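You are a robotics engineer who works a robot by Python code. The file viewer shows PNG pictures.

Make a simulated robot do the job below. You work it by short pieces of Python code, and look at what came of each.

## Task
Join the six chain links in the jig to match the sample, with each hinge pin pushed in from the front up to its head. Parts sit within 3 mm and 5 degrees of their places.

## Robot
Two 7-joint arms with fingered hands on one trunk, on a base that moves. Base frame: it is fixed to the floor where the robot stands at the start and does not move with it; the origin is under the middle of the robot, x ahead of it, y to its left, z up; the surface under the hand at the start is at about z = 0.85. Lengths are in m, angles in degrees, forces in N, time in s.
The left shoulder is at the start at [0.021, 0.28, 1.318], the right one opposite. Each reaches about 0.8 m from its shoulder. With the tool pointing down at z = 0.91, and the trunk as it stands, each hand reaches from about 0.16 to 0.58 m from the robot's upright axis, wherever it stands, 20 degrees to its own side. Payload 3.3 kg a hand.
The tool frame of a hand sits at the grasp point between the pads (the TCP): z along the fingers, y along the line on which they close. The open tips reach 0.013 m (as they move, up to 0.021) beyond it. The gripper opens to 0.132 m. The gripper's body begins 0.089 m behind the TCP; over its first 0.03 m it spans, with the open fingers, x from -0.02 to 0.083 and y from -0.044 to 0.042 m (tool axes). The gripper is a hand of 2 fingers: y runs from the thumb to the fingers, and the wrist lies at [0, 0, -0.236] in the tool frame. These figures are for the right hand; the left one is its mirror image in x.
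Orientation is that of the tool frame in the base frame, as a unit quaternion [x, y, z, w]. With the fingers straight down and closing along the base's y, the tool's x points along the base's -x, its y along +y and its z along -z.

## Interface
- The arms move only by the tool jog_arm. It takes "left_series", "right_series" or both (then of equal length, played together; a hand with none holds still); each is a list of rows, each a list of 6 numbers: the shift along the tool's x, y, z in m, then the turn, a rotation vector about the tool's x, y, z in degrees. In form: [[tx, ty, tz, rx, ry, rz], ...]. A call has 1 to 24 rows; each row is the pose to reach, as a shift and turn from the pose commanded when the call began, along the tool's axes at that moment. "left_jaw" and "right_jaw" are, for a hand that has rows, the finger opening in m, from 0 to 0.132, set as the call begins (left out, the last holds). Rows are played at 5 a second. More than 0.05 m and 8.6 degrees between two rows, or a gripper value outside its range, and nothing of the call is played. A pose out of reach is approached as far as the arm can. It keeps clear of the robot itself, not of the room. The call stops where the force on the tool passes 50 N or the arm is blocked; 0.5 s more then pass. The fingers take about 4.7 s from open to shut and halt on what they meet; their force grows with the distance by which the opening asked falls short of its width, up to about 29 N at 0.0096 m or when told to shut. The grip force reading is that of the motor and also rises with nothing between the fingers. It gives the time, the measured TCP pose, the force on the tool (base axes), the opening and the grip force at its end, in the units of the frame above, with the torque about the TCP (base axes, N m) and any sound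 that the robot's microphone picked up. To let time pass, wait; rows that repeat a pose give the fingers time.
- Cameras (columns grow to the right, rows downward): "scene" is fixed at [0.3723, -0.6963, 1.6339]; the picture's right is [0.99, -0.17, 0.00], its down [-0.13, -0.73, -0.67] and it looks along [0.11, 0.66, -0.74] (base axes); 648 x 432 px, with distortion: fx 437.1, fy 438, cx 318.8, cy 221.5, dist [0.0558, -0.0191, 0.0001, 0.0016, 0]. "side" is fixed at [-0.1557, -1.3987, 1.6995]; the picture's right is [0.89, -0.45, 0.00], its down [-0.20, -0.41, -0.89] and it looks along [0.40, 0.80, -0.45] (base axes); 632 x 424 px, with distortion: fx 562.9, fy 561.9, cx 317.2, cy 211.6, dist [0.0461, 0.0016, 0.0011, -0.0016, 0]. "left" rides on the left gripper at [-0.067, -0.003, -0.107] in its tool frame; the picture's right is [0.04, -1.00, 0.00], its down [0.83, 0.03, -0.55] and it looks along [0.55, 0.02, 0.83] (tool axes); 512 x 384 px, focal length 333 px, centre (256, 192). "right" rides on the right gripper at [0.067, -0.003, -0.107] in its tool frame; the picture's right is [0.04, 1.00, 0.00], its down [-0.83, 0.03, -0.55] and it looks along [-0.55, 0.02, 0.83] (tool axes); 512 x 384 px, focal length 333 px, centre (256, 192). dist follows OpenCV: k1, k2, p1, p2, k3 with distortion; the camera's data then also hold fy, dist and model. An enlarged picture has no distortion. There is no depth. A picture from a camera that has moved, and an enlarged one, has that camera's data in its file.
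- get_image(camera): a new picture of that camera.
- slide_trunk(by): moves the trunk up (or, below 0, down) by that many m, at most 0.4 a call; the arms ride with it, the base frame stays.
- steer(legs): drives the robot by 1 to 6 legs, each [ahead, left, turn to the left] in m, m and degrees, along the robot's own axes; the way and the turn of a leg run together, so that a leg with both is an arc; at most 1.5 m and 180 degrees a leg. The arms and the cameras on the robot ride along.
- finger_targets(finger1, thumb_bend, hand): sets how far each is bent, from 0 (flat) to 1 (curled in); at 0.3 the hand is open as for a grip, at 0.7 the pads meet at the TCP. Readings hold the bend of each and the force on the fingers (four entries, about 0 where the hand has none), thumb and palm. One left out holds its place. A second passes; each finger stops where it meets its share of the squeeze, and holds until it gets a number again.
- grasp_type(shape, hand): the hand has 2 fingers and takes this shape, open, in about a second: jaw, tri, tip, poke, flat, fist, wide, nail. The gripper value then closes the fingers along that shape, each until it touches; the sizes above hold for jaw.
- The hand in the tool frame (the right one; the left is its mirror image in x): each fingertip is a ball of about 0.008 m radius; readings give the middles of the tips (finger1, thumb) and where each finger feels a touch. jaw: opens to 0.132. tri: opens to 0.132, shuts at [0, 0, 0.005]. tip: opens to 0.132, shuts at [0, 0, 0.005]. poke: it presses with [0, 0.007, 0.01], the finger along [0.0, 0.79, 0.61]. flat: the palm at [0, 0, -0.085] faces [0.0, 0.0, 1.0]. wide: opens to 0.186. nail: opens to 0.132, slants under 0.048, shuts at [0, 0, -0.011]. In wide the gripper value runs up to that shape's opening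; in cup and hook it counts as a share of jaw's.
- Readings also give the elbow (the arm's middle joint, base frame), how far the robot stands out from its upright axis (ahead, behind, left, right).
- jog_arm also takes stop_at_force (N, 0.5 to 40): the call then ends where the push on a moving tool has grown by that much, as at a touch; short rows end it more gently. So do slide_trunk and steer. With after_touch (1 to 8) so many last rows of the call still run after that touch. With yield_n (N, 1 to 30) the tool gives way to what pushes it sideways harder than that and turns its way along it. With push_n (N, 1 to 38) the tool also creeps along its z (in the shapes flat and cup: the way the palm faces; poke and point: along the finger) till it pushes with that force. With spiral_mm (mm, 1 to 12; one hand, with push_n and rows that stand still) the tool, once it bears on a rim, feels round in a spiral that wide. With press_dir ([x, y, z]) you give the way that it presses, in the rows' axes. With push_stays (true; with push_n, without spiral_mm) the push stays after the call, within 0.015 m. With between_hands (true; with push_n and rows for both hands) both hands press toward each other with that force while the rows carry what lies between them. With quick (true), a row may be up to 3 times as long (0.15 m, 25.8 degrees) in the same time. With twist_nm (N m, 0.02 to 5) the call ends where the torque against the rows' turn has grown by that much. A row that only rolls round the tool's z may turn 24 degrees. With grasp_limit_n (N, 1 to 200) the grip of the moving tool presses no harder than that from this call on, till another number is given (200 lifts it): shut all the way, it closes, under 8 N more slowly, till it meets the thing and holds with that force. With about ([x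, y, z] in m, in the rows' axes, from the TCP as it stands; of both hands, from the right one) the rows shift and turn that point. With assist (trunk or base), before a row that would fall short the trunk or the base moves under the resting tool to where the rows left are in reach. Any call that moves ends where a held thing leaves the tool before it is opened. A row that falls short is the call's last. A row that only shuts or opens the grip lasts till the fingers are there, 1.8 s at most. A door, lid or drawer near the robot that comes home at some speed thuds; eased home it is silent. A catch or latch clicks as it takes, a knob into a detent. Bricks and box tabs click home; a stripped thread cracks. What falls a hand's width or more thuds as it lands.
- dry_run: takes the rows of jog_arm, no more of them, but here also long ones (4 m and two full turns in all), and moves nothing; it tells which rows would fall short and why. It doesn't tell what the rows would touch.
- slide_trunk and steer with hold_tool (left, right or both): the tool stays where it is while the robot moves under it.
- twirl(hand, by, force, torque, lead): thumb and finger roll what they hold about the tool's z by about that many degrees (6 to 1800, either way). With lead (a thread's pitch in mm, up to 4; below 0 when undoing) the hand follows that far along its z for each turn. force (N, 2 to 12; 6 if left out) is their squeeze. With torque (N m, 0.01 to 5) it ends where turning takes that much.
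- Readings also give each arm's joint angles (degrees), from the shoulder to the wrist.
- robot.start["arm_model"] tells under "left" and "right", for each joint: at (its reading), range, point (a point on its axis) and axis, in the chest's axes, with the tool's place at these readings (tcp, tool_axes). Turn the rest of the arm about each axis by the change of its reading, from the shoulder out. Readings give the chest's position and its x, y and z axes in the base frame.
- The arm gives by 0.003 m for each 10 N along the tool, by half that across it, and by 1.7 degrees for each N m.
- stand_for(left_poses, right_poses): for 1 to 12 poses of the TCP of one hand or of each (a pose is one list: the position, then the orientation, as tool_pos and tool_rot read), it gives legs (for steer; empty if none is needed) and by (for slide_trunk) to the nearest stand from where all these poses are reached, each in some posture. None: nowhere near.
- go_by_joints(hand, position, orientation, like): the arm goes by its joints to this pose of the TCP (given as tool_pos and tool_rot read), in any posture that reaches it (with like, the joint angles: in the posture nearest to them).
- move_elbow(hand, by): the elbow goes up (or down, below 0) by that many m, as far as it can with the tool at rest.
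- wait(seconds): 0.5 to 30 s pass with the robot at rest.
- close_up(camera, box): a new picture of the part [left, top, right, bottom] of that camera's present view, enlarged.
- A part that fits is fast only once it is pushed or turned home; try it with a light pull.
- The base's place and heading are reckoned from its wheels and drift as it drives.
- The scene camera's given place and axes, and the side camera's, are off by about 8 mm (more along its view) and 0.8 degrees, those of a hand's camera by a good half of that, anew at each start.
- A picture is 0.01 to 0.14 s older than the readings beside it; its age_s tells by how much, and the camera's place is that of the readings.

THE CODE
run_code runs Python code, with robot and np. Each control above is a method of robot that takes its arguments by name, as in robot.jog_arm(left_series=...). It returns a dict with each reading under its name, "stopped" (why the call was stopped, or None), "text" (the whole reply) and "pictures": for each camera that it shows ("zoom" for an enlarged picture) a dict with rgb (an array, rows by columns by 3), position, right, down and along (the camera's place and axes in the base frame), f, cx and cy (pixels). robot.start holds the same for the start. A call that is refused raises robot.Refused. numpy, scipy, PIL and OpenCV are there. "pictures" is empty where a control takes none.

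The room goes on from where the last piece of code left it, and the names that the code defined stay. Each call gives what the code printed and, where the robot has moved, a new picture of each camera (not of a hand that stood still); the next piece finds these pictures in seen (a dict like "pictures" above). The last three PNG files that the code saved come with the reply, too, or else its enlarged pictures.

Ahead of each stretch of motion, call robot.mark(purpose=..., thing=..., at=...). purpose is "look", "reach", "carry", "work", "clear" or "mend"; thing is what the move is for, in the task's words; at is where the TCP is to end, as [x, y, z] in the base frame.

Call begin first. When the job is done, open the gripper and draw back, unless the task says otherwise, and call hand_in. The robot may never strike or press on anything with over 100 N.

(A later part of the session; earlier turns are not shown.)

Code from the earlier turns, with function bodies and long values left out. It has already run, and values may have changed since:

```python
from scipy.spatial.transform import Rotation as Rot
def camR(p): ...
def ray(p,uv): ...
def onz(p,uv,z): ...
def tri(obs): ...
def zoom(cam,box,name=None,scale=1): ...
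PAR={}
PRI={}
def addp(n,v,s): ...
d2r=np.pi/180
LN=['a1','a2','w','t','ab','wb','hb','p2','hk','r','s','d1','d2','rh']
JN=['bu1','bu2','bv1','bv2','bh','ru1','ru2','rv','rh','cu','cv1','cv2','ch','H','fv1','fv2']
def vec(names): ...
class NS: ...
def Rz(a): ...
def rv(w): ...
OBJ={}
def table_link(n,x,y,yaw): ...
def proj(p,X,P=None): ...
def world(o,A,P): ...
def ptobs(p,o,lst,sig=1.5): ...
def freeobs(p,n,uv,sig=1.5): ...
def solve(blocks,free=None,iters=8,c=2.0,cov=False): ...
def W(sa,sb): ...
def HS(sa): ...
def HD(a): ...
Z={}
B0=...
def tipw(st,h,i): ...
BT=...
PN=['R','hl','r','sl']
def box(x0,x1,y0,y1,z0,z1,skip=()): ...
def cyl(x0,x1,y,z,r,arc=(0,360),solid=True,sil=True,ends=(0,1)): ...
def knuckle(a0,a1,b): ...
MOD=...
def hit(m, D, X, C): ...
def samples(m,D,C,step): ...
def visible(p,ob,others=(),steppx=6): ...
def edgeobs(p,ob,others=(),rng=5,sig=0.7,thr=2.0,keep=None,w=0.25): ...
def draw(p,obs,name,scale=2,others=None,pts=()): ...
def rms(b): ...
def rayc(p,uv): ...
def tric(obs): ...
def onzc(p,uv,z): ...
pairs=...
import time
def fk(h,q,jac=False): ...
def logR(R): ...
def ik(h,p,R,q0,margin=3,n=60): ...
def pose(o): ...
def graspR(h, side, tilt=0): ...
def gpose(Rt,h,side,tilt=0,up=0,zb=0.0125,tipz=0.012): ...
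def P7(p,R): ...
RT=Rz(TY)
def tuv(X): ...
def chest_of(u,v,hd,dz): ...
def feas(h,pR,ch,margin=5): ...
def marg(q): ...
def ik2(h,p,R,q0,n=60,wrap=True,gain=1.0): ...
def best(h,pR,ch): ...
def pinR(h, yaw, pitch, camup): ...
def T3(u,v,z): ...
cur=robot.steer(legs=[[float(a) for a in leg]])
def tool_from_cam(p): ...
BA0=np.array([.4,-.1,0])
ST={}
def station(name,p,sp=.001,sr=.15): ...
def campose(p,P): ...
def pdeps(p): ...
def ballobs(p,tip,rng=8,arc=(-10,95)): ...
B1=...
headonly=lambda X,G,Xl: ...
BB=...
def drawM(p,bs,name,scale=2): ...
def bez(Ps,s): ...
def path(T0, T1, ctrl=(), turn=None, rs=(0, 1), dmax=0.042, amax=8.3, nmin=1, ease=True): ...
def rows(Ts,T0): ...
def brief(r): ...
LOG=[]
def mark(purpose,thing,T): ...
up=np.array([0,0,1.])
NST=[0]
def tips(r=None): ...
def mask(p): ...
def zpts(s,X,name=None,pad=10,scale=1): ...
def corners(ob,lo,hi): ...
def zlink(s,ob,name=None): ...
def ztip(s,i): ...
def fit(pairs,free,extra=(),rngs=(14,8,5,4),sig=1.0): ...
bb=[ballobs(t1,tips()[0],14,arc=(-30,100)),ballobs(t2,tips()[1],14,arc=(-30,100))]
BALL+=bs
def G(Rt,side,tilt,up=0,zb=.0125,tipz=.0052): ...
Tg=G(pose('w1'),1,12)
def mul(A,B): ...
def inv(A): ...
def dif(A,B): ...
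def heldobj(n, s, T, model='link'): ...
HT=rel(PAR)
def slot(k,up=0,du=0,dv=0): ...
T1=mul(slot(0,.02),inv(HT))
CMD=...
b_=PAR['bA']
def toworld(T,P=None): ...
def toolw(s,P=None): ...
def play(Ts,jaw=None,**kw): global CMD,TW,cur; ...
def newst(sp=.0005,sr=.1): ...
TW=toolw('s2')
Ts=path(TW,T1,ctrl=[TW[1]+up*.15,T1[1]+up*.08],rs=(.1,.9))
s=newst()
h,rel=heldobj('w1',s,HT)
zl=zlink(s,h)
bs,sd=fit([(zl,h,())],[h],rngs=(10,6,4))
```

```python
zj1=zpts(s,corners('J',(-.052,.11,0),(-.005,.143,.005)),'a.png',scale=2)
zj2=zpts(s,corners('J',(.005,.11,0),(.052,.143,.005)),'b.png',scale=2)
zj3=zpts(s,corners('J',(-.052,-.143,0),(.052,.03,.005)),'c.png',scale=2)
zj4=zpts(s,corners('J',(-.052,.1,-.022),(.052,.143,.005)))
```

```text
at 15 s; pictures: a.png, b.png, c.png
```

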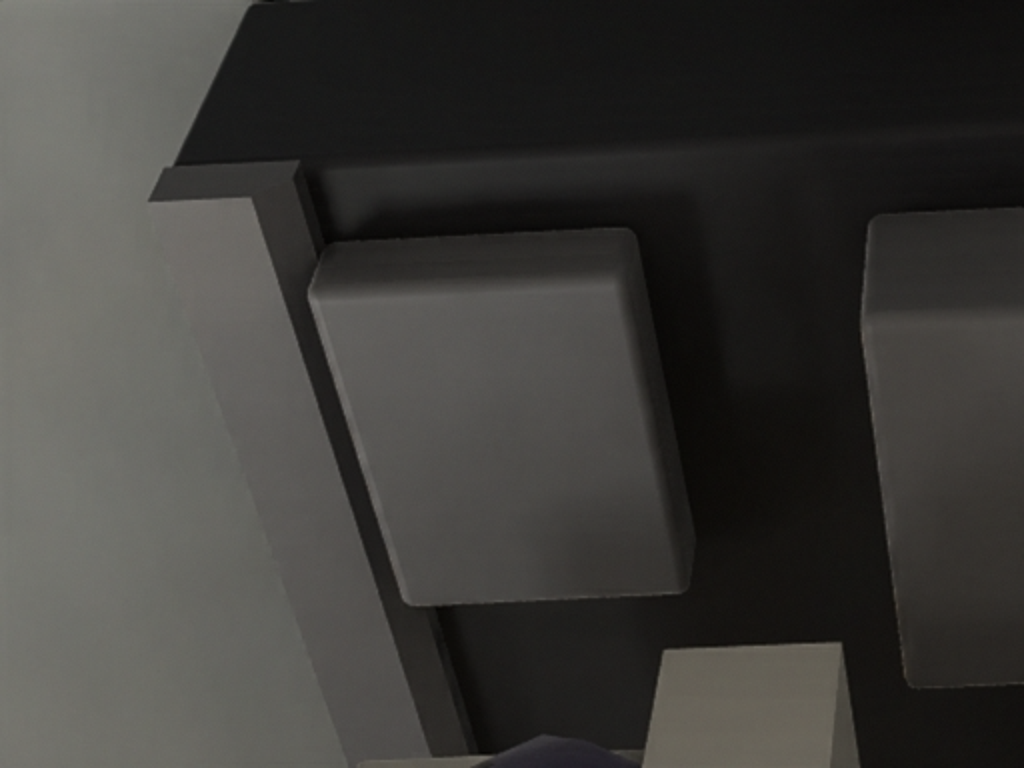

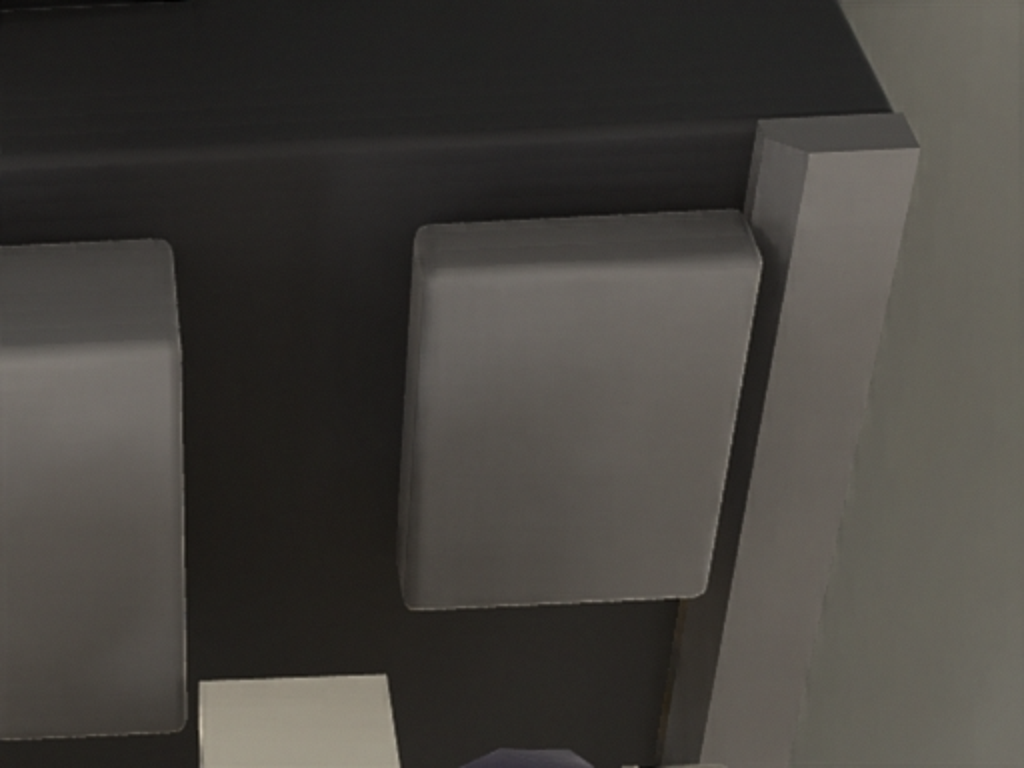

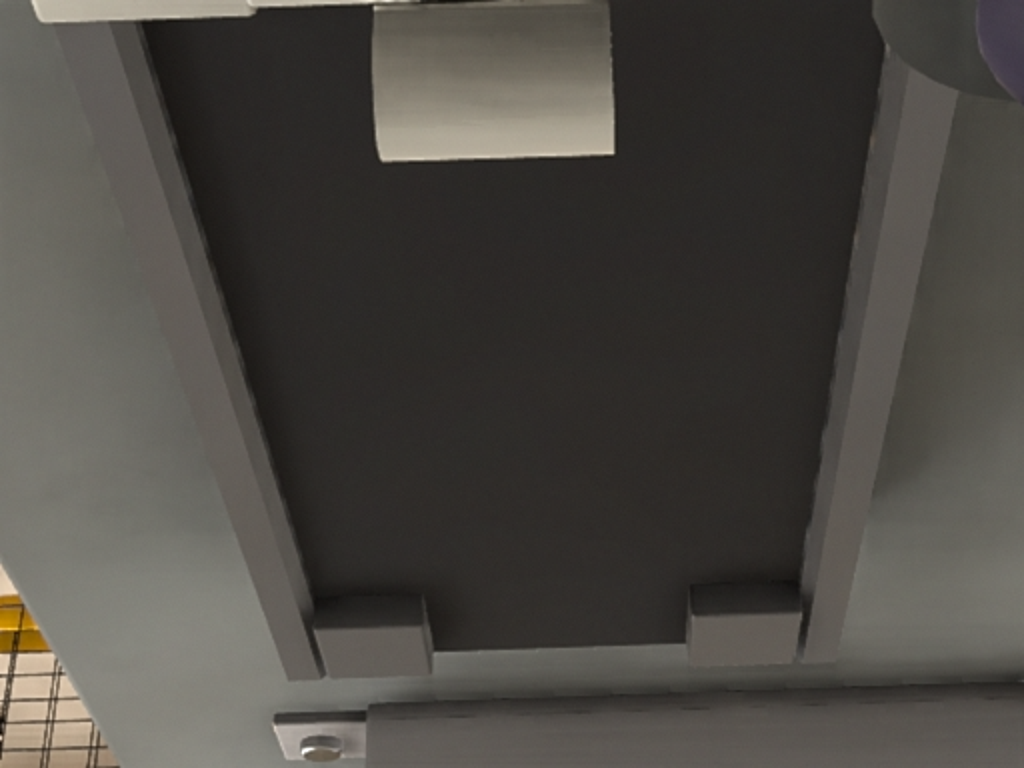

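```python
def extend(n,vals,sig):
    v=np.r_[PAR[n],vals];PRI[n]=(np.r_[PRI[n][0],vals],np.r_[PRI[n][1],[sig]*len(vals)]);PAR[n]=v
LN+=['rho','rho2'];JN+=['rho','ru3'];PN+=['c']
extend('link',[.0005,.0007],.0003);extend('jig',[.001,.0443],.0004);extend('pin',[.001],.0004);PAR['jig'][JN.index('rh')]=.0033
l=NS(vec(LN));j=NS(vec(JN));pn=NS(vec(PN));o=0*l.t;oj=0*j.H;op=0*pn.R
def world(ob,A,P):
    m,fn,_=OBJ[ob];R,t=fn(P);return (A@P[m][:A.shape[-1]])@R.T+t
def rb(*a,rho): q=box(*a);q['rho']=rho;return q
def line(a,b): return dict(k='line',a=np.array(a),b=np.array(b),solid=False)
MOD['link']=[rb(l.a1,l.a2,-l.w,l.w,o,l.t,rho=l.rho),rb(-l.a2,-l.a1,-l.w,l.w,o,l.t,rho=l.rho),rb(-l.ab,l.ab,-l.wb,l.wb,o,l.hb,rho=l.rho2)]+knuckle(-l.s,l.s,-l.p2)+knuckle(l.d1,l.d2,l.p2)+knuckle(-l.d2,-l.d1,l.p2)
MOD['jig']=[rb(-j.ru2,j.ru2,-j.rv,j.rv,-j.H,oj,rho=j.rho),rb(j.bu1,j.bu2,-j.bv2,-j.bv1,oj,j.bh,rho=j.rho),rb(-j.bu2,-j.bu1,-j.bv2,-j.bv1,oj,j.bh,rho=j.rho),rb(j.bu1,j.bu2,j.bv1,j.bv2,oj,j.bh,rho=j.rho),rb(-j.bu2,-j.bu1,j.bv1,j.bv2,oj,j.bh,rho=j.rho),rb(-j.cu,j.cu,j.cv1,j.cv2,oj,j.ch,rho=j.rho)]
for sg in (-1,1):
    MOD['jig']+=[line((sg*j.ru1,-j.bv1,oj),(sg*j.ru1,j.bv1,oj)),line((sg*j.ru3,-j.rv,j.rh),(sg*j.ru3,j.rv,j.rh)),line((sg*j.ru2,-j.rv,j.rh),(sg*j.ru2,j.rv,j.rh))]+[line((sg*j.ru3,e*j.rv,j.rh),(sg*j.ru2,e*j.rv,j.rh)) for e in (-1,1)]
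    q=box(*((j.ru3,j.ru2) if sg>0 else (-j.ru2,-j.ru3)),-j.rv,j.rv,oj,j.rh);q['noedge']=True;MOD['jig'].append(q)
MOD['pin']=[cyl(-pn.hl+pn.c,op,op,op,pn.R),cyl(op,pn.sl,op,op,pn.r,ends=()),cyl(-pn.hl,op,op,op,pn.R-pn.c,ends=(0,),sil=False)]
_samples_old=samples
def samples(m,D,C,step):
    full=MOD[m];A=[];T=[];Gs=[]
    for qi,q in enumerate(full):
        if q.get('noedge'): continue
        if q['k']=='line':
            d=(q['b']-q['a'])@D;Ln=np.linalg.norm(d);n=max(2,min(150,int(Ln/step)))
            for s in (np.arange(n)+.5)/n: A.append(q['a']*(1-s)+q['b']*s);T.append(d/Ln);Gs.append((qi,0,0))
        elif 'rho' in q:
            for ax in range(3):
                o1,o2=[a for a in range(3) if a!=ax];Ln=(q['lim'][ax][1]-q['lim'][ax][0])@D;n=max(1,min(80,int(Ln/step)))
                for i1 in (0,1):
                    for i2 in (0,1):
                        s1,s2=2*i1-1,2*i2-1;v=np.array([(C[o1]-q['lim'][o1][i1]@D)*s1,(C[o2]-q['lim'][o2][i2]@D)*s2]);v/=np.linalg.norm(v)
                        if v.max()<0: continue
                        cr=v.min()>0;nn=np.array([.707,.707]) if cr else np.abs(v[::-1])
                        for s in (np.arange(n)+.5)/n:
                            if min(s,1-s)*Ln<0.0012: continue
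                            a=[0,0,0];a[ax]=q['lim'][ax][0]*(1-s)+q['lim'][ax][1]*s
                            a[o1]=q['lim'][o1][i1]-s1*q['rho']*(1-nn[0]);a[o2]=q['lim'][o2][i2]-s2*q['rho']*(1-nn[1])
                            A.append(np.array(a));T.append(np.eye(3)[ax]);Gs.append((qi,ax*4+i1*2+i2,int(cr)))
        else:
            MOD['_']=[q];a,t,g=_samples_old('_',D,C,step);A+=list(a);T+=list(t);Gs+=[(qi,x[1],0) for x in g]
    return np.array(A),np.array(T,float),np.array(Gs)
def hit(m,D,X,C,own=None):
    V=C-X;V/=np.linalg.norm(V,axis=1)[:,None];V[np.abs(V)<1e-9]=1e-9;h=np.zeros(len(X),bool);e=0.00008
    for qi,q in enumerate(MOD[m]):
        if q['k']=='box':
            lo=np.array([a@D for a,b in q['lim']])+e;hi=np.array([b@D for a,b in q['lim']])-e
            t0=(lo-X)/V;t1=(hi-X)/V;tn=np.minimum(t0,t1).max(1);tf=np.maximum(t0,t1).min(1);hh=(tf>np.maximum(tn,0))
            if own is not None and 'rho' in q: hh&=own!=qi
            h|=hh
        elif q['solid']:
            y=X[:,1]-q['y']@D;z=X[:,2]-q['z']@D;r=q['r']@D-e
            a=V[:,1]**2+V[:,2]**2;b=y*V[:,1]+z*V[:,2];c=y*y+z*z-r*r;dd=b*b-a*c;ok=dd>0;sq=np.sqrt(np.maximum(dd,0))
            t0=(q['x'][0]@D+e-X[:,0])/V[:,0];t1=(q['x'][1]@D-e-X[:,0])/V[:,0]
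            tn=np.maximum((-b-sq)/a,np.minimum(t0,t1));tf=np.minimum((-b+sq)/a,np.maximum(t0,t1));h|=ok&(tf>np.maximum(tn,0))
    return h
def visible(p,ob,others=(),steppx=6):
    m,fn,_=OBJ[ob];R,t=fn(PAR);Rc,C=campose(p,PAR);Cl=(C-t)@R
    step=max(0.0006,steppx*np.linalg.norm(Cl)/p['f'])
    A,T,G_=samples(m,PAR[m],Cl,step);X=(A@PAR[m])@R.T+t;T=T@R.T
    uv=proj(p,X);tt=proj(p,X+T*1e-4)-uv;tl=np.linalg.norm(tt,axis=1);N=np.c_[-tt[:,1],tt[:,0]]/tl[:,None]
    Hh,Ww=np.asarray(p['rgb']).shape[:2];dep=(X-C)@Rc[:,2]
    ok=(uv[:,0]>4)&(uv[:,0]<Ww-4)&(uv[:,1]>4)&(uv[:,1]<Hh-4)&(dep>0.02)&(tl>0.2*1e-4*p['f']/dep)
    V=Cl-A@PAR[m];V/=np.linalg.norm(V,axis=1)[:,None]
    hole=np.array([q['k']=='cyl' and not q['solid'] for q in MOD[m]])[G_[:,0]];ok&=~(hole&(np.abs(V[:,0])<.25))
    for o2 in dict.fromkeys([ob]+list(others)):
        m2,f2,_=OBJ[o2];R2,t2=f2(PAR);ok&=~hit(m2,PAR[m2],(X-t2)@R2,(C-t2)@R2,G_[:,0] if o2==ob else None)
    for c,r in p.get('balls',[]):
        V=X-C;Ln=np.linalg.norm(V,axis=1);V=V/Ln[:,None];s=np.clip(V@(c-C),0,Ln);ok&=np.linalg.norm(C+V*s[:,None]-c,axis=1)>r
    return A[ok],uv[ok],N[ok],G_[ok],X[ok]
_edge_old=edgeobs
def edgeobs(*a,**k):
    b=_edge_old(*a,**k)
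    if b: b['sg']*=1+1.5*b['G'][:,2]
    return b
zl1=[b['p'] for b in BALL if b.get('p') is not None and b['p'].get('st')=='s1'][0]
h3,rel3,zl3=h,rel,zl
EP=[(Z[a],b,()) for a,b in pairs]+[(Z['A_w1'],'w1',()),(Z['A_w2'],'w2',()),(zl1,'w1',()),(zl3,h3,())]+[(z,'J',(h3,)) for z in (zj1,zj2,zj3,zj4)]
FIX=B0+BT+B1+BB+bb
fit([(z,'J',(h3,)) for z in (zj3,zj4)],[s],rngs=(14,8))
t0=time.time();bs,sd=fit(EP,None,FIX,rngs=(6,4,3),sig=.7)
for n in ['bA','c_left','sA','s1',s,h3,'J','zt']: print(n,PAR[n],sd[n])
print(dict(zip(LN,np.round(PAR['link']*1000,2).tolist())));print(dict(zip(JN,np.round(PAR['jig']*1000,2).tolist())))
print([(b['name'],len(b['M']),rms(b)) for b in bs],time.time()-t0)
def injig(ob):
    R,t=mul(inv(pose('J')),pose(ob) if isinstance(ob,str) else ob);return np.r_[t*1000,logR(R)/d2r].round(2)
print(injig(h3))
draw(zj4,[h3,'J'],'a.png');draw(zj3,[h3,'J'],'b.png')
```

```text
bA [-0.0002  0.0007 -0.0024  0.0005 -0.0003 -0.0008] [0.0012 0.001  0.0012 0.0007 0.001  0.0013]
c_left [ 0.0029  0.0006 -0.0076 -0.0105 -0.0035  0.0065] [0.0003 0.0003 0.0006 0.0015 0.0015 0.0013]
sA [ 0.0002 -0.0008 -0.0007 -0.0009 -0.0011  0.001 ] [0.0006 0.0007 0.0005 0.0019 0.002  0.0012]
s1 [ 0.      0.0001  0.      0.0001  0.0001 -0.0007] [0.0004 0.0004 0.0004 0.0015 0.0014 0.0013]
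s3 [-0.0001  0.0001  0.0003 -0.0017  0.0001 -0.0004] [0.0005 0.0005 0.0004 0.0014 0.0013 0.0011]
w1_s3 [-0.0001 -0.0001  0.0002 -0.0224 -0.012   0.0033] [0.0002 0.0004 0.0006 0.0033 0.003  0.0022]
J [ 0.4777  0.0617 -0.3395] [0.0004 0.0005 0.0013]
zt [0.851] [0.0007]
{'a1': 21.55, 'a2': 41.41, 'w': 18.68, 't': 3.69, 'ab': 20.91, 'wb': 11.55, 'hb': 8.63, 'p2': 19.0, 'hk': 11.31, 'r': 6.86, 's': 10.05, 'd1': 10.37, 'd2': 21.04, 'rh': 3.31, 'rho': 0.48, 'rho2': 0.38}
{'bu1': 22.82, 'bu2': 41.97, 'bv1': 113.78, 'bv2': 137.78, 'bh': 5.6, 'ru1': 41.95, 'ru2': 50.03, 'rv': 142.23, 'rh': 3.27, 'cu': 9.06, 'cv1': 109.76, 'cv2': 137.78, 'ch': 11.55, 'H': 22.59, 'fv1': 114.62, 'fv2': 136.11, 'rho': 1.01, 'ru3': 43.92}
[(('scene', 'w1'), 351, 0.53), (('right', 'w1'), 385, 0.48), (('side', 'w1'), 223, 0.63), (('scene', 'w2'), 293, 0.59), (('right', 'w2'), 477, 0.54), (('side', 'w2'), 207, 0.43), (('scene', 'ye'), 372, 0.65), (('right', 'ye'), 475, 0.67), (('side', 'ye'), 213, 0.41), (('scene', 'w3'), 200, 0.56), (('right', 'w3'), 379, 0.45), (('side', 'w3'), 201, 0.69), (('scene', 'w4'), 269, 0.35), (('side', 'w4'), 196, 0.4), (('scene', 'w5'), 238, 0.32), (('side', 'w5'), 183, 0.4), (('scene', 'J'), 654, 0.43), (('scene', 'J'), 374, 0.4), (('side', 'J'), 825, 0.47), (('right', 'J'), 445, 0.53), (('left', 'J'), 164, 0.44), (('left', 'J'), 219, 0.25), (('left', 'w1'), 426, 0.52), (('left', 'w2'), 394, 0.39), (('left', 'w1'), 411, 0.5), (('left', 'w1_s3'), 292, 0.53), (('left', 'J'), 215, 0.35), (('left', 'J'), 227, 0.41), (('left', 'J'), 711, 0.58), (('left', 'J'), 307, 0.34)] 4.646452188491821
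[-1.01 95.22 20.71 -1.38 -0.76  0.22]
at 15 s; pictures: a.png, b.png
```

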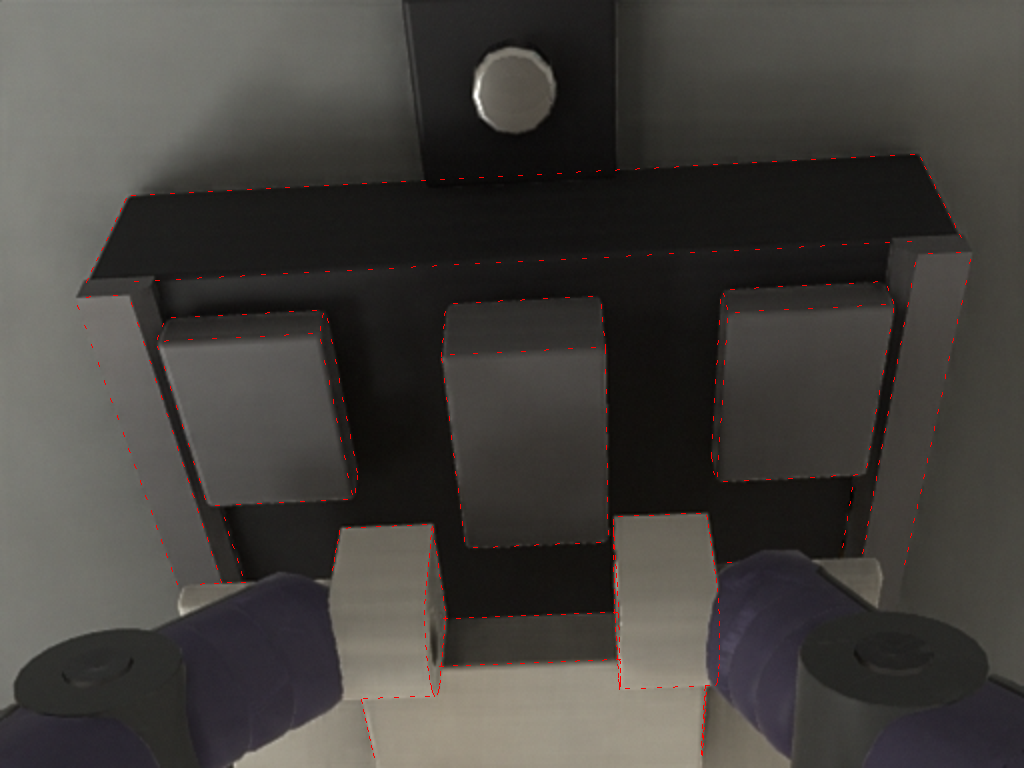

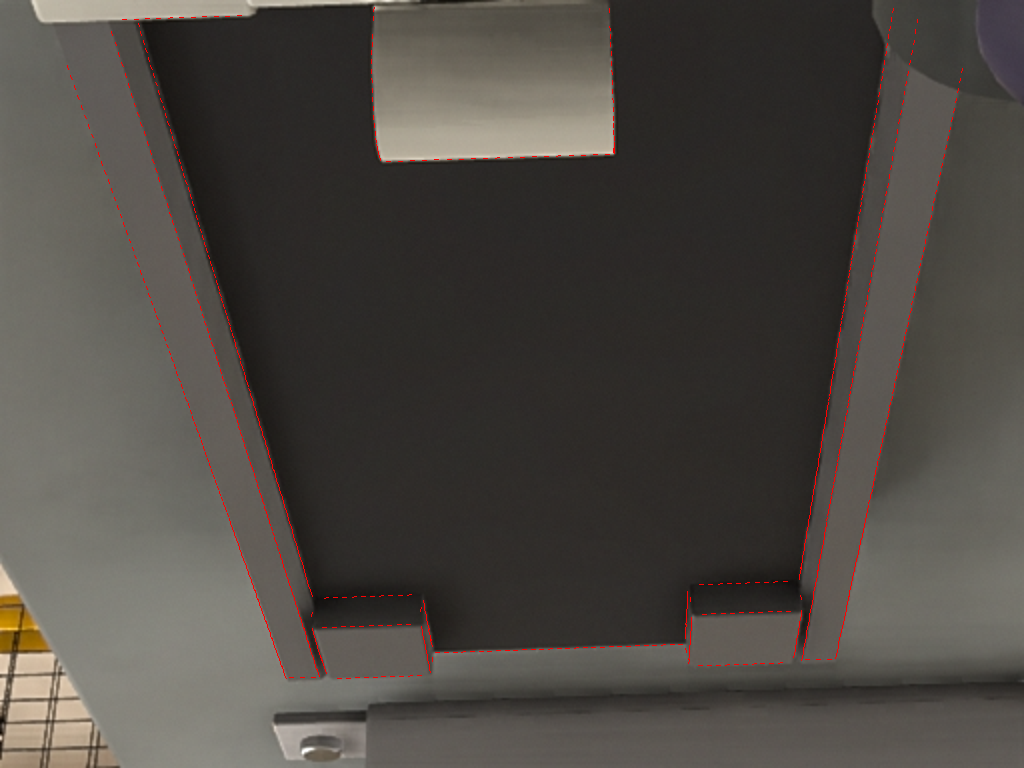

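```python
BCAL=bs+FIX
TW=toolw(s);HT=rel3(PAR)
T1=mul(slot(0,.002,dv=-.0008),inv(HT));Tm=mul(slot(0,.014,dv=-.0008),inv(HT))
play([Tm]+path(Tm,T1,dmax=.006),stop_at_force=4)
def look_jig(n,placed=(),k=None,show=True,sp=.0005):
    global s,h,rel,zl,HT,TW
    s=newst(sp=sp);h,rel=heldobj(n,s,HT);PRI[h]=(np.zeros(6),np.array([.001]*3+[.02]*3));zl=zlink(s,h)
    T=toolw(s);PAR[s]=np.r_[TW[1]-T[1],logR(TW[0]@T[0].T)];PRI[s]=(PAR[s].copy(),PRI[s][1])
    vv=injig(h)[1]/1000
    za=zpts(s,corners('J',(-.052,vv,0),(.052,min(.143,vv+.085),.01)));zb=zpts(s,corners('J',(-.052,-.143,0),(.052,vv-.01,.005)))
    al=(h,'J')+tuple(placed)
    b1,_=fit([(zl,h,al)],[h],rngs=(10,6,4))
    prs=[(z,ob,al) for z in (za,zb) for ob in ('J',)+tuple(placed)]
    b2,sd=fit(prs,[s],rngs=(12,8,5))
    for ob in placed: PRI[ob]=(PAR[ob].copy(),np.array([.0004,.0004,.005]))
    b2,sd=fit(prs+[(zl,ob,al) for ob in al],[s,h]+list(placed),rngs=(4,3),sig=.7)
    HT=rel(PAR);TW=toolw(s)
    print('station',(PAR[s]*1000).round(2),'in hand',(PAR[h]*1000).round(2),[(b['name'][1],len(b['M']),rms(b)) for b in b2])
    print('held',injig(h));[print(ob,injig(ob)) for ob in placed]
    if show: draw(zl,al,'a.png');draw(za,al,'b.png')
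    return b2
bq=look_jig('w1')
```

```text
stopped: None {'t': 15.8, 'tool_pos': [0.5169, 0.1692, 0.8925], 'force': [-0.2, -0.5, 2.1], 'torque': [-0.03, -0.04, -0.02], 'grip_width': 0.0372, 'gripper_force': 9.2, 'finger forces': [12.7, 0.1, 0.1, 0.0, 12.7, 0.0], 'fingertips': [[0.0002, 0.0272, 0.0053], [0.0, -0.0262, 0.0037]], 'joint angles': [90.2, 103.1, -122.3, 88.2, -55.9, 12.7, -79.8]} elbow [0.258 0.377 1.303] chest z 1.3165
['left_touch: [[0.0004, 0.0235, 0.006], [-0.0014, -0.0234, 0.0063]]', "left joints allow a turn about the tool's z of: [90.0, -260.0]"]
  reading-cmd [ 0.09  0.56  0.19 -0.04  0.04  0.13]
s4 cam-cmd [-1.61  1.82  1.28 -0.08  0.16  0.09]
station [-0.27 -2.04  0.79  0.37 -0.62  1.96] in hand [-0.01  0.06  0.01  2.61  1.01 -0.35] [('J', 301, 0.42), ('J', 663, 0.48), ('w1_s4', 258, 0.46), ('J', 289, 0.48)]
held [ 0.55 92.28  2.49  0.28  0.06  0.11]
at 16 s; pictures: scene, left, side, a.png, b.png
```

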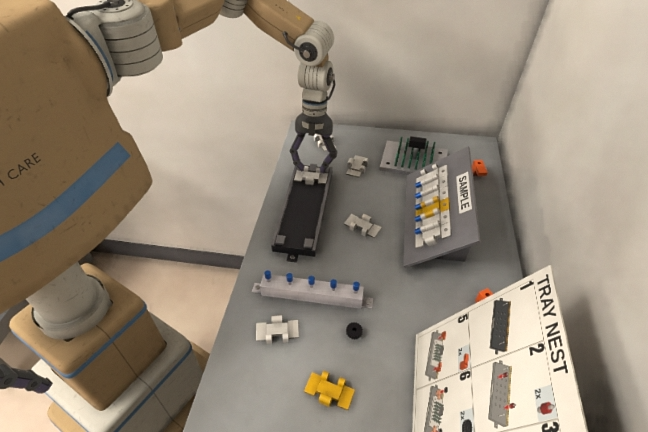

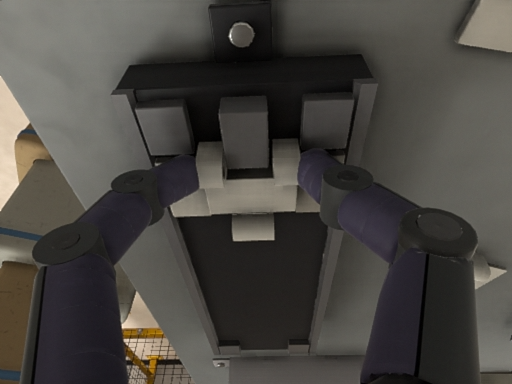

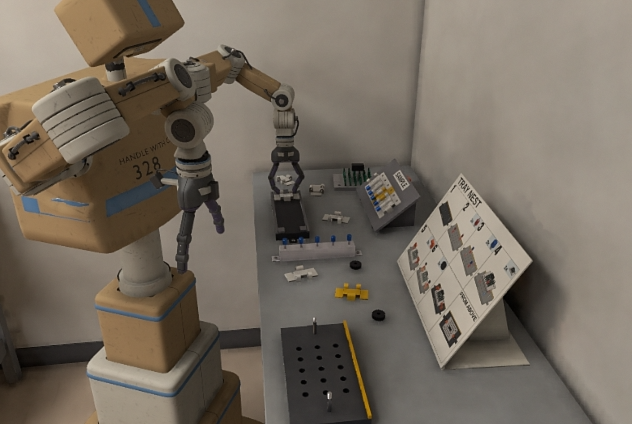

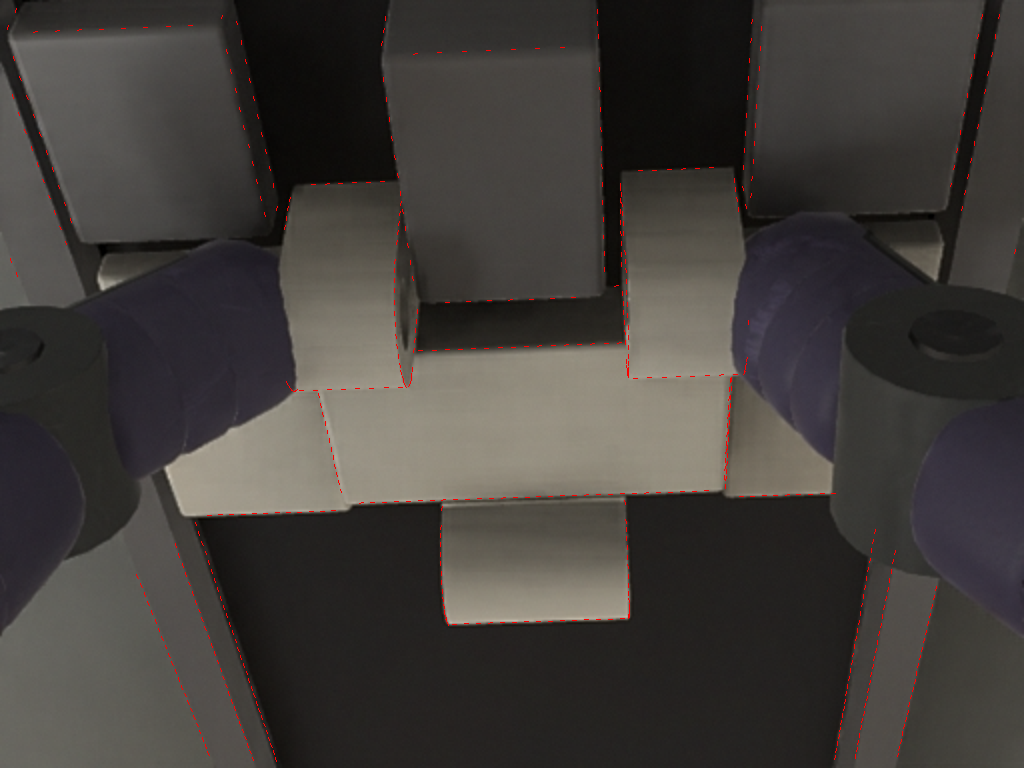

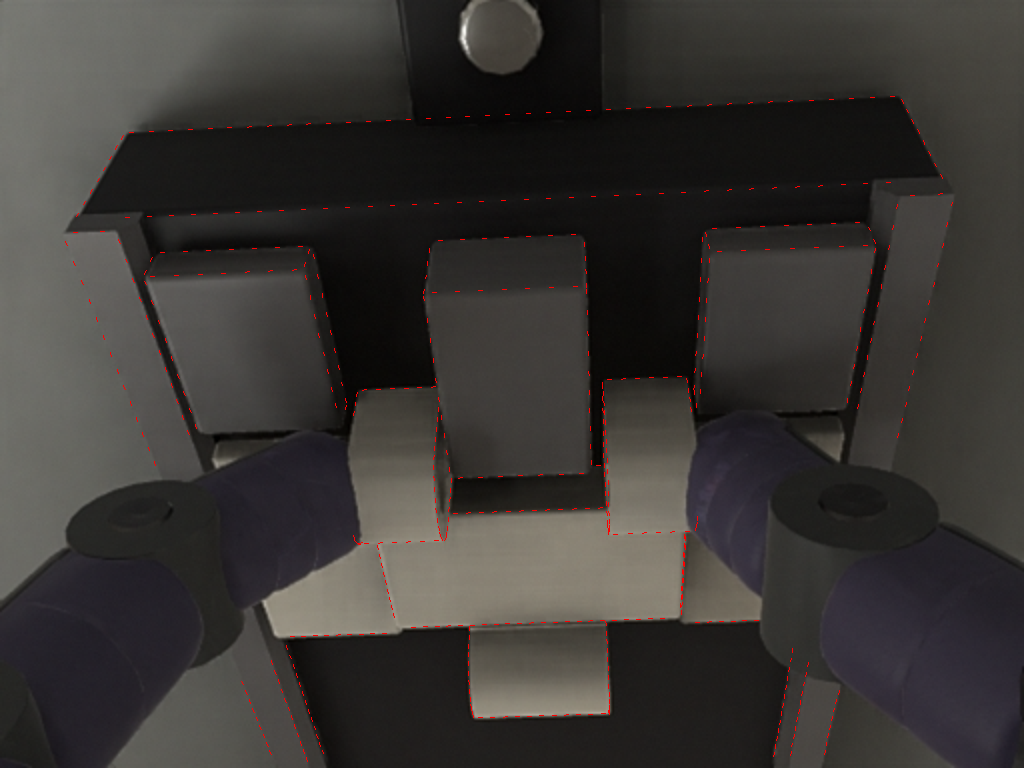

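```python
T1=mul(slot(0,.0029,dv=-.0002),inv(HT))
play(path(TW,T1,nmin=2))
bq=look_jig('w1')
```

```text
stopped: None {'t': 17.0, 'tool_pos': [0.5154, 0.173, 0.8929], 'force': [-0.6, -0.8, 0.3], 'torque': [-0.01, 0.02, -0.04], 'grip_width': 0.0368, 'gripper_force': 9.1, 'finger forces': [11.0, 0.0, 0.0, 0.0, 10.7, 0.0], 'fingertips': [[0.0002, 0.0272, 0.0053], [0.0, -0.0262, 0.0037]], 'joint angles': [90.0, 103.3, -122.1, 87.8, -56.1, 13.0, -80.3]} elbow [0.256 0.376 1.306] chest z 1.3164
['left_touch: [[-0.0009, 0.0234, 0.0066], [-0.0001, -0.0217, 0.0045]]', "left joints allow a turn about the tool's z of: [90.0, -260.0]"]
  reading-cmd [-2.06  1.04  0.28  0.33  0.03  0.25]
s5 cam-cmd [-0.85  1.08  0.99  0.25  0.16  0.29]
station [-0.24 -1.87  0.44  5.24 -1.92  4.29] in hand [-0.1  -0.03  0.03 -1.29 -1.42 -0.16] [('J', 290, 0.48), ('J', 670, 0.49), ('w1_s5', 268, 0.51), ('J', 308, 0.44)]
held [-0.08 95.03  2.48  0.21 -0.06  0.12]
at 17 s; pictures: scene, side, a.png, b.png
```

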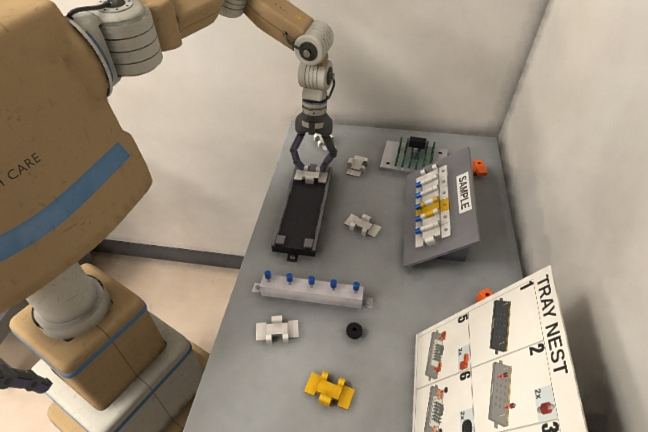

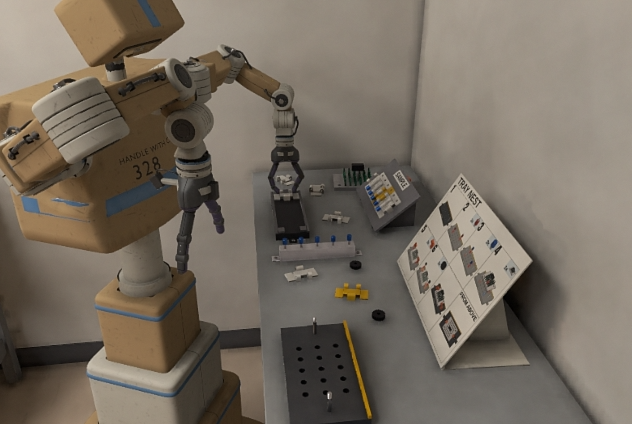

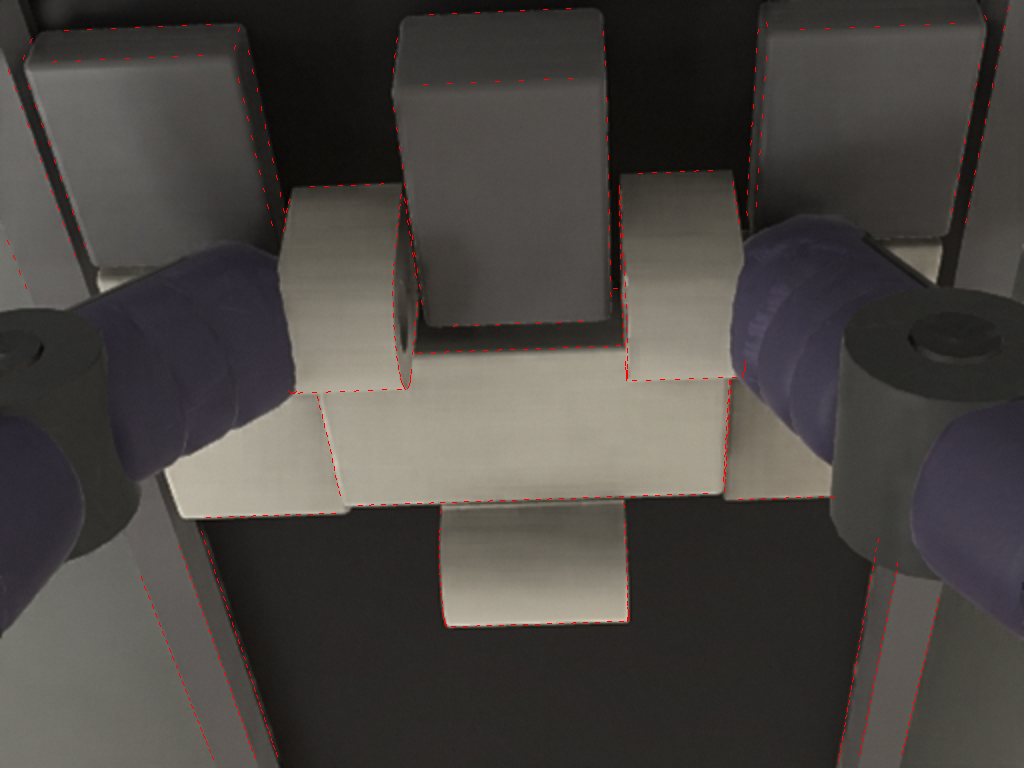

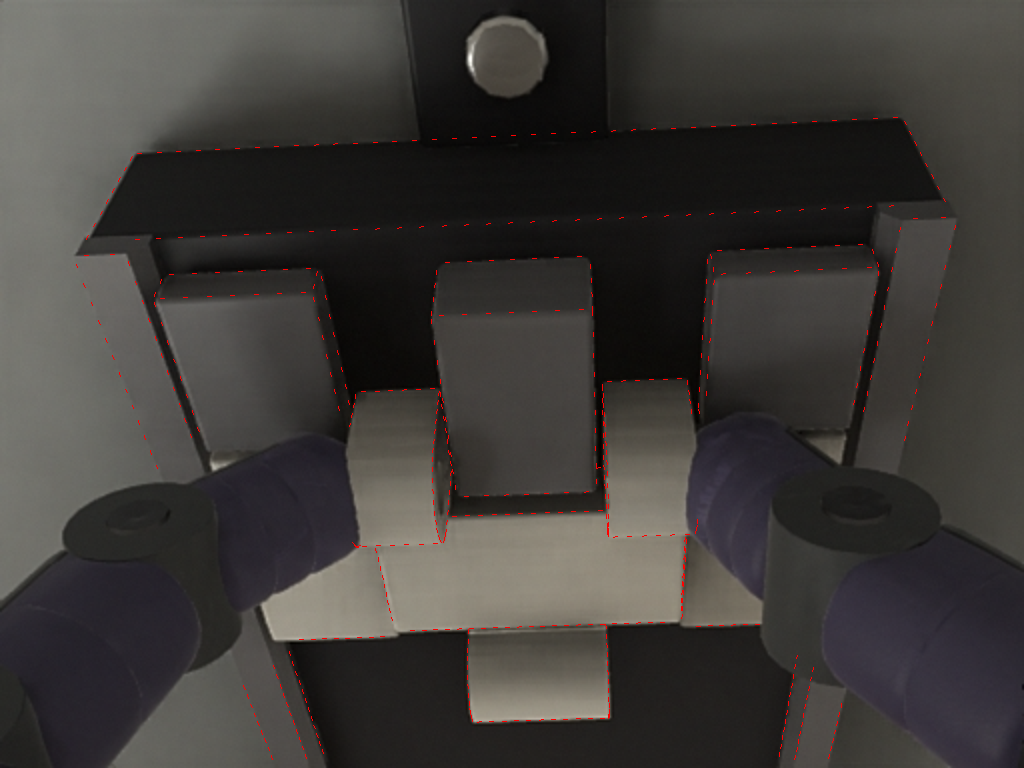

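```python
play([(TW[0],TW[1]-up*.001)])
mark('clear','white chain link',TW)
play([TW],jaw=.054)
def placed_obj(k):
    n='k%d'%k;addp(n,[0,.095-.038*k,0],[.001,.001,.02])
    OBJ[n]=('link',lambda P,n=n:mul(OBJ['J'][1](P),(Rz(P[n][2]),np.array([P[n][0],P[n][1],0]))),[n,'J','zt','jig']);return n
def sync(s):
    T=toolw(s);PAR[s]=np.r_[TW[1]-T[1],logR(TW[0]@T[0].T)];PRI[s]=(PAR[s].copy(),PRI[s][1])
def look_placed(placed):
    global s,zl,TW
    s=newst();sync(s);n=placed[-1];zl=zlink(s,n);vv=injig(n)[1]/1000
    za=zpts(s,corners('J',(-.052,vv,0),(.052,min(.143,vv+.085),.01)));zb=zpts(s,corners('J',(-.052,-.143,0),(.052,vv-.01,.005)))
    al=('J',)+tuple(placed)
    fit([(z,ob,al) for z in (za,zb) for ob in al[:-1]],[s],rngs=(12,8,5))
    fit([(zl,n,al)],[n],rngs=(12,8,5))
    for ob in placed: PRI[ob]=(PAR[ob].copy(),np.array([.0004,.0004,.005]))
    b2,sd=fit([(z,ob,al) for z in (za,zb,zl) for ob in al],[s]+list(placed),rngs=(4,3),sig=.7);TW=toolw(s)
    print('station',(PAR[s]*1000).round(2),[(b['name'][1],len(b['M']),rms(b)) for b in b2]);[print(ob,injig(ob)) for ob in placed]
    draw(zl,al,'a.png');return b2
PL=[placed_obj(0)];bq=look_placed(PL);BMORE=list(bq)
```

```text
stopped: None {'t': 17.4, 'tool_pos': [0.5151, 0.173, 0.8926], 'force': [-0.3, -0.4, 0.8], 'torque': [0.01, -0.05, 0.0], 'grip_width': 0.037, 'gripper_force': 8.8, 'finger forces': [10.9, 0.0, 0.1, 0.0, 11.9, 0.0], 'fingertips': [[0.0002, 0.0272, 0.0053], [0.0, -0.0262, 0.0037]], 'joint angles': [89.9, 103.4, -122.2, 87.9, -55.9, 12.9, -80.3]} elbow [0.257 0.378 1.304] chest z 1.3165
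['left_touch: [[0.0, 0.0233, 0.006], [-0.0013, -0.0233, 0.0058]]', "left joints allow a turn about the tool's z of: [90.0, -260.0]"]
  reading-cmd [-2.34  0.95  0.98  0.33  0.03  0.25]
stopped: None {'t': 18.7, 'tool_pos': [0.517, 0.1723, 0.8927], 'force': [1.1, 0.4, 2.4], 'torque': [0.01, -0.06, -0.01], 'grip_width': 0.0545, 'gripper_force': 12.0, 'finger forces': [0.1, 0.1, 0.0, 0.1, 2.3, 0.0], 'fingertips': [[0.0, 0.0334, 0.0051], [-0.0001, -0.0362, 0.0045]], 'joint angles': [89.9, 103.2, -122.4, 87.1, -55.5, 13.8, -80.7]} elbow [0.255 0.379 1.302] chest z 1.3164
['left_mean force: [0.12, 0.04, 1.98]', 'left_touch: [-, [-0.0047, -0.039, 0.0134]]', "left joints allow a turn about the tool's z of: [90.0, -260.0]"]
  reading-cmd [-0.31  0.92  1.08 -0.25  0.02  0.32]
s6 cam-cmd [-0.48  1.28  2.19 -0.22  0.05  0.29]
station [ 0.11 -1.57  0.81 -0.99  0.99  4.19] [('J', 324, 0.44), ('k0', 225, 0.52), ('J', 705, 0.54), ('k0', 140, 0.49), ('J', 340, 0.42), ('k0', 296, 0.57)]
k0 [ 0.08 95.29  0.    0.    0.   -0.09]
at 19 s; pictures: scene, left, side, a.png
```

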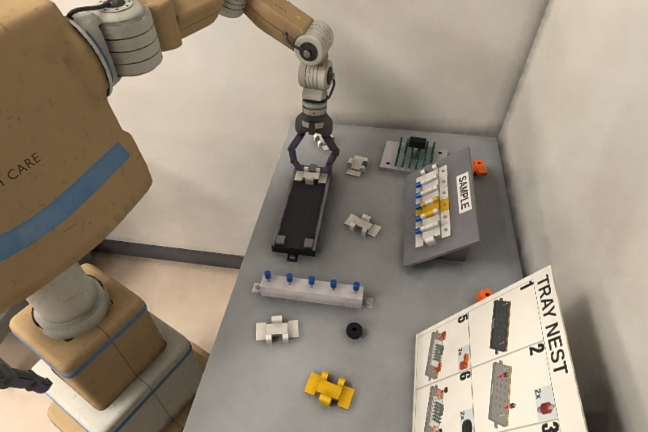

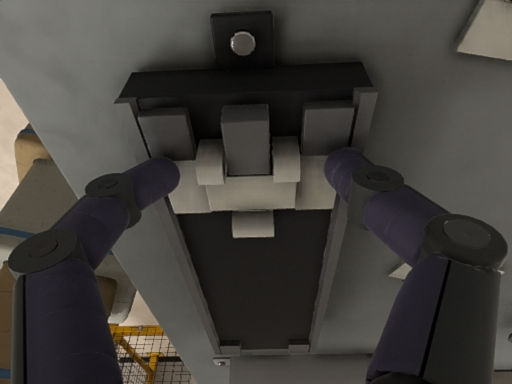

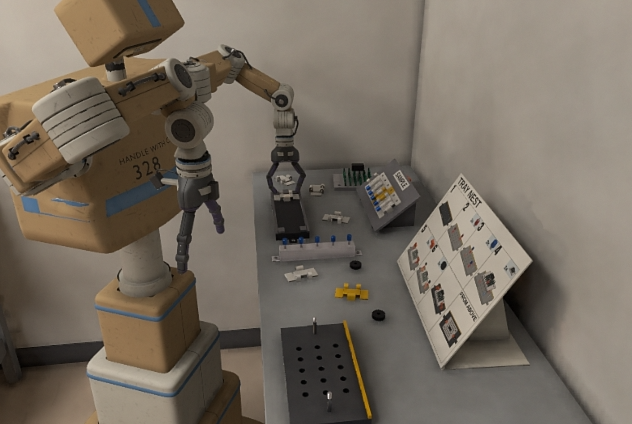

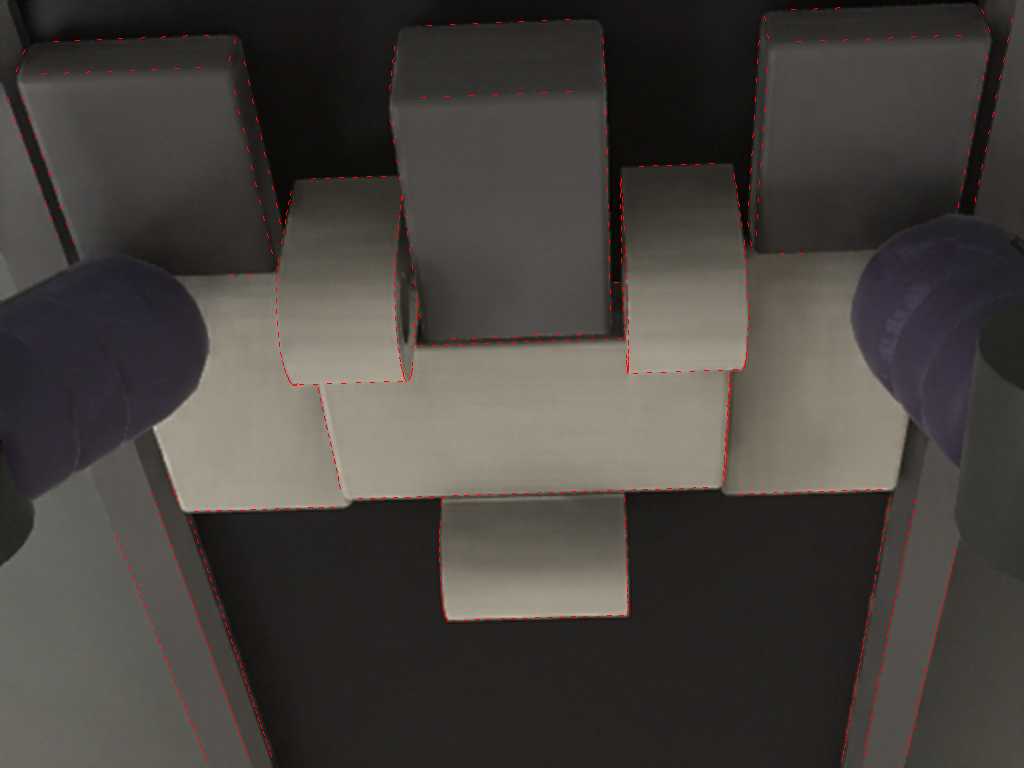

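```python
ZB=.0131
def look_link(n):
    global s,zl,TW
    s=newst(sp=.001,sr=.15);zl=zlink(s,n)
    b,sd=fit([(zl,n,())],[s],rngs=(16,10,6))
    PRI[n]=(PAR[n].copy(),np.array([.0007,.0007,.004]))
    b,sd=fit([(zl,n,())],[s,n],rngs=(5,3),sig=.7);TW=toolw(s)
    print('station',(PAR[s]*1000).round(2),((PAR[n]-PRI[n][0])*1000).round(2),[(x['name'][1],len(x['M']),rms(x)) for x in b]);draw(zl,[n],'a.png');return b
def to_link(n,side,tilt,thing,turn=None,h0=.07,h1=.05,rs=(.12,.95),go=True):
    T1=G(pose(n),side,tilt,up=.022,zb=ZB);Tl=(TW[0],TW[1]+up*.014)
    Ts=[Tl]+path(Tl,T1,ctrl=[Tl[1]+up*h0,T1[1]+up*h1],turn=turn,rs=rs)
    d=robot.dry_run(left_series=rows(Ts[-24:],TW))['text'];print(len(Ts),d)
    if go and d.startswith('every row'):
        mark('reach',thing,G(pose(n),side,tilt,zb=ZB));play(Ts);return look_link(n)
bq=to_link('w5',1,12,'white chain link',turn=120,h0=.03,h1=.04,rs=(.02,.95))
```

```text
17 every row is in reach
left fingertips at the last pose, as now bent (base frame): [[0.566, 0.29, 0.886], [0.552, 0.358, 0.887]]
stopped: None {'t': 22.6, 'tool_pos': [0.5588, 0.324, 0.8897], 'force': [0.2, -0.9, 0.2], 'torque': [-0.02, 0.0, -0.01], 'grip_width': 0.0528, 'gripper_force': 0.0, 'finger forces': [0.1, 0.0, 0.0, 0.0, 0.0, 0.1], 'fingertips': [[0.0003, 0.0355, 0.0062], [-0.0001, -0.0347, 0.0046]], 'joint angles': [112.6, 119.5, -124.8, 73.3, -60.6, -8.4, 10.0]} elbow [0.187 0.381 1.256] chest z 1.3163
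["left joints allow a turn about the tool's z of: [210.0, -180.0]"]
  reading-cmd [-1.37  3.02 -0.48 -0.07  0.12  0.25]
s7 cam-cmd [-0.85  2.05  0.56  0.03  0.17  0.22]
station [ 0.38 -0.84  0.09 -0.63  3.32 -0.09] [-0.19  0.41 -0.06] [('w5', 388, 0.46)]
at 23 s; pictures: scene, left, side, a.png
```

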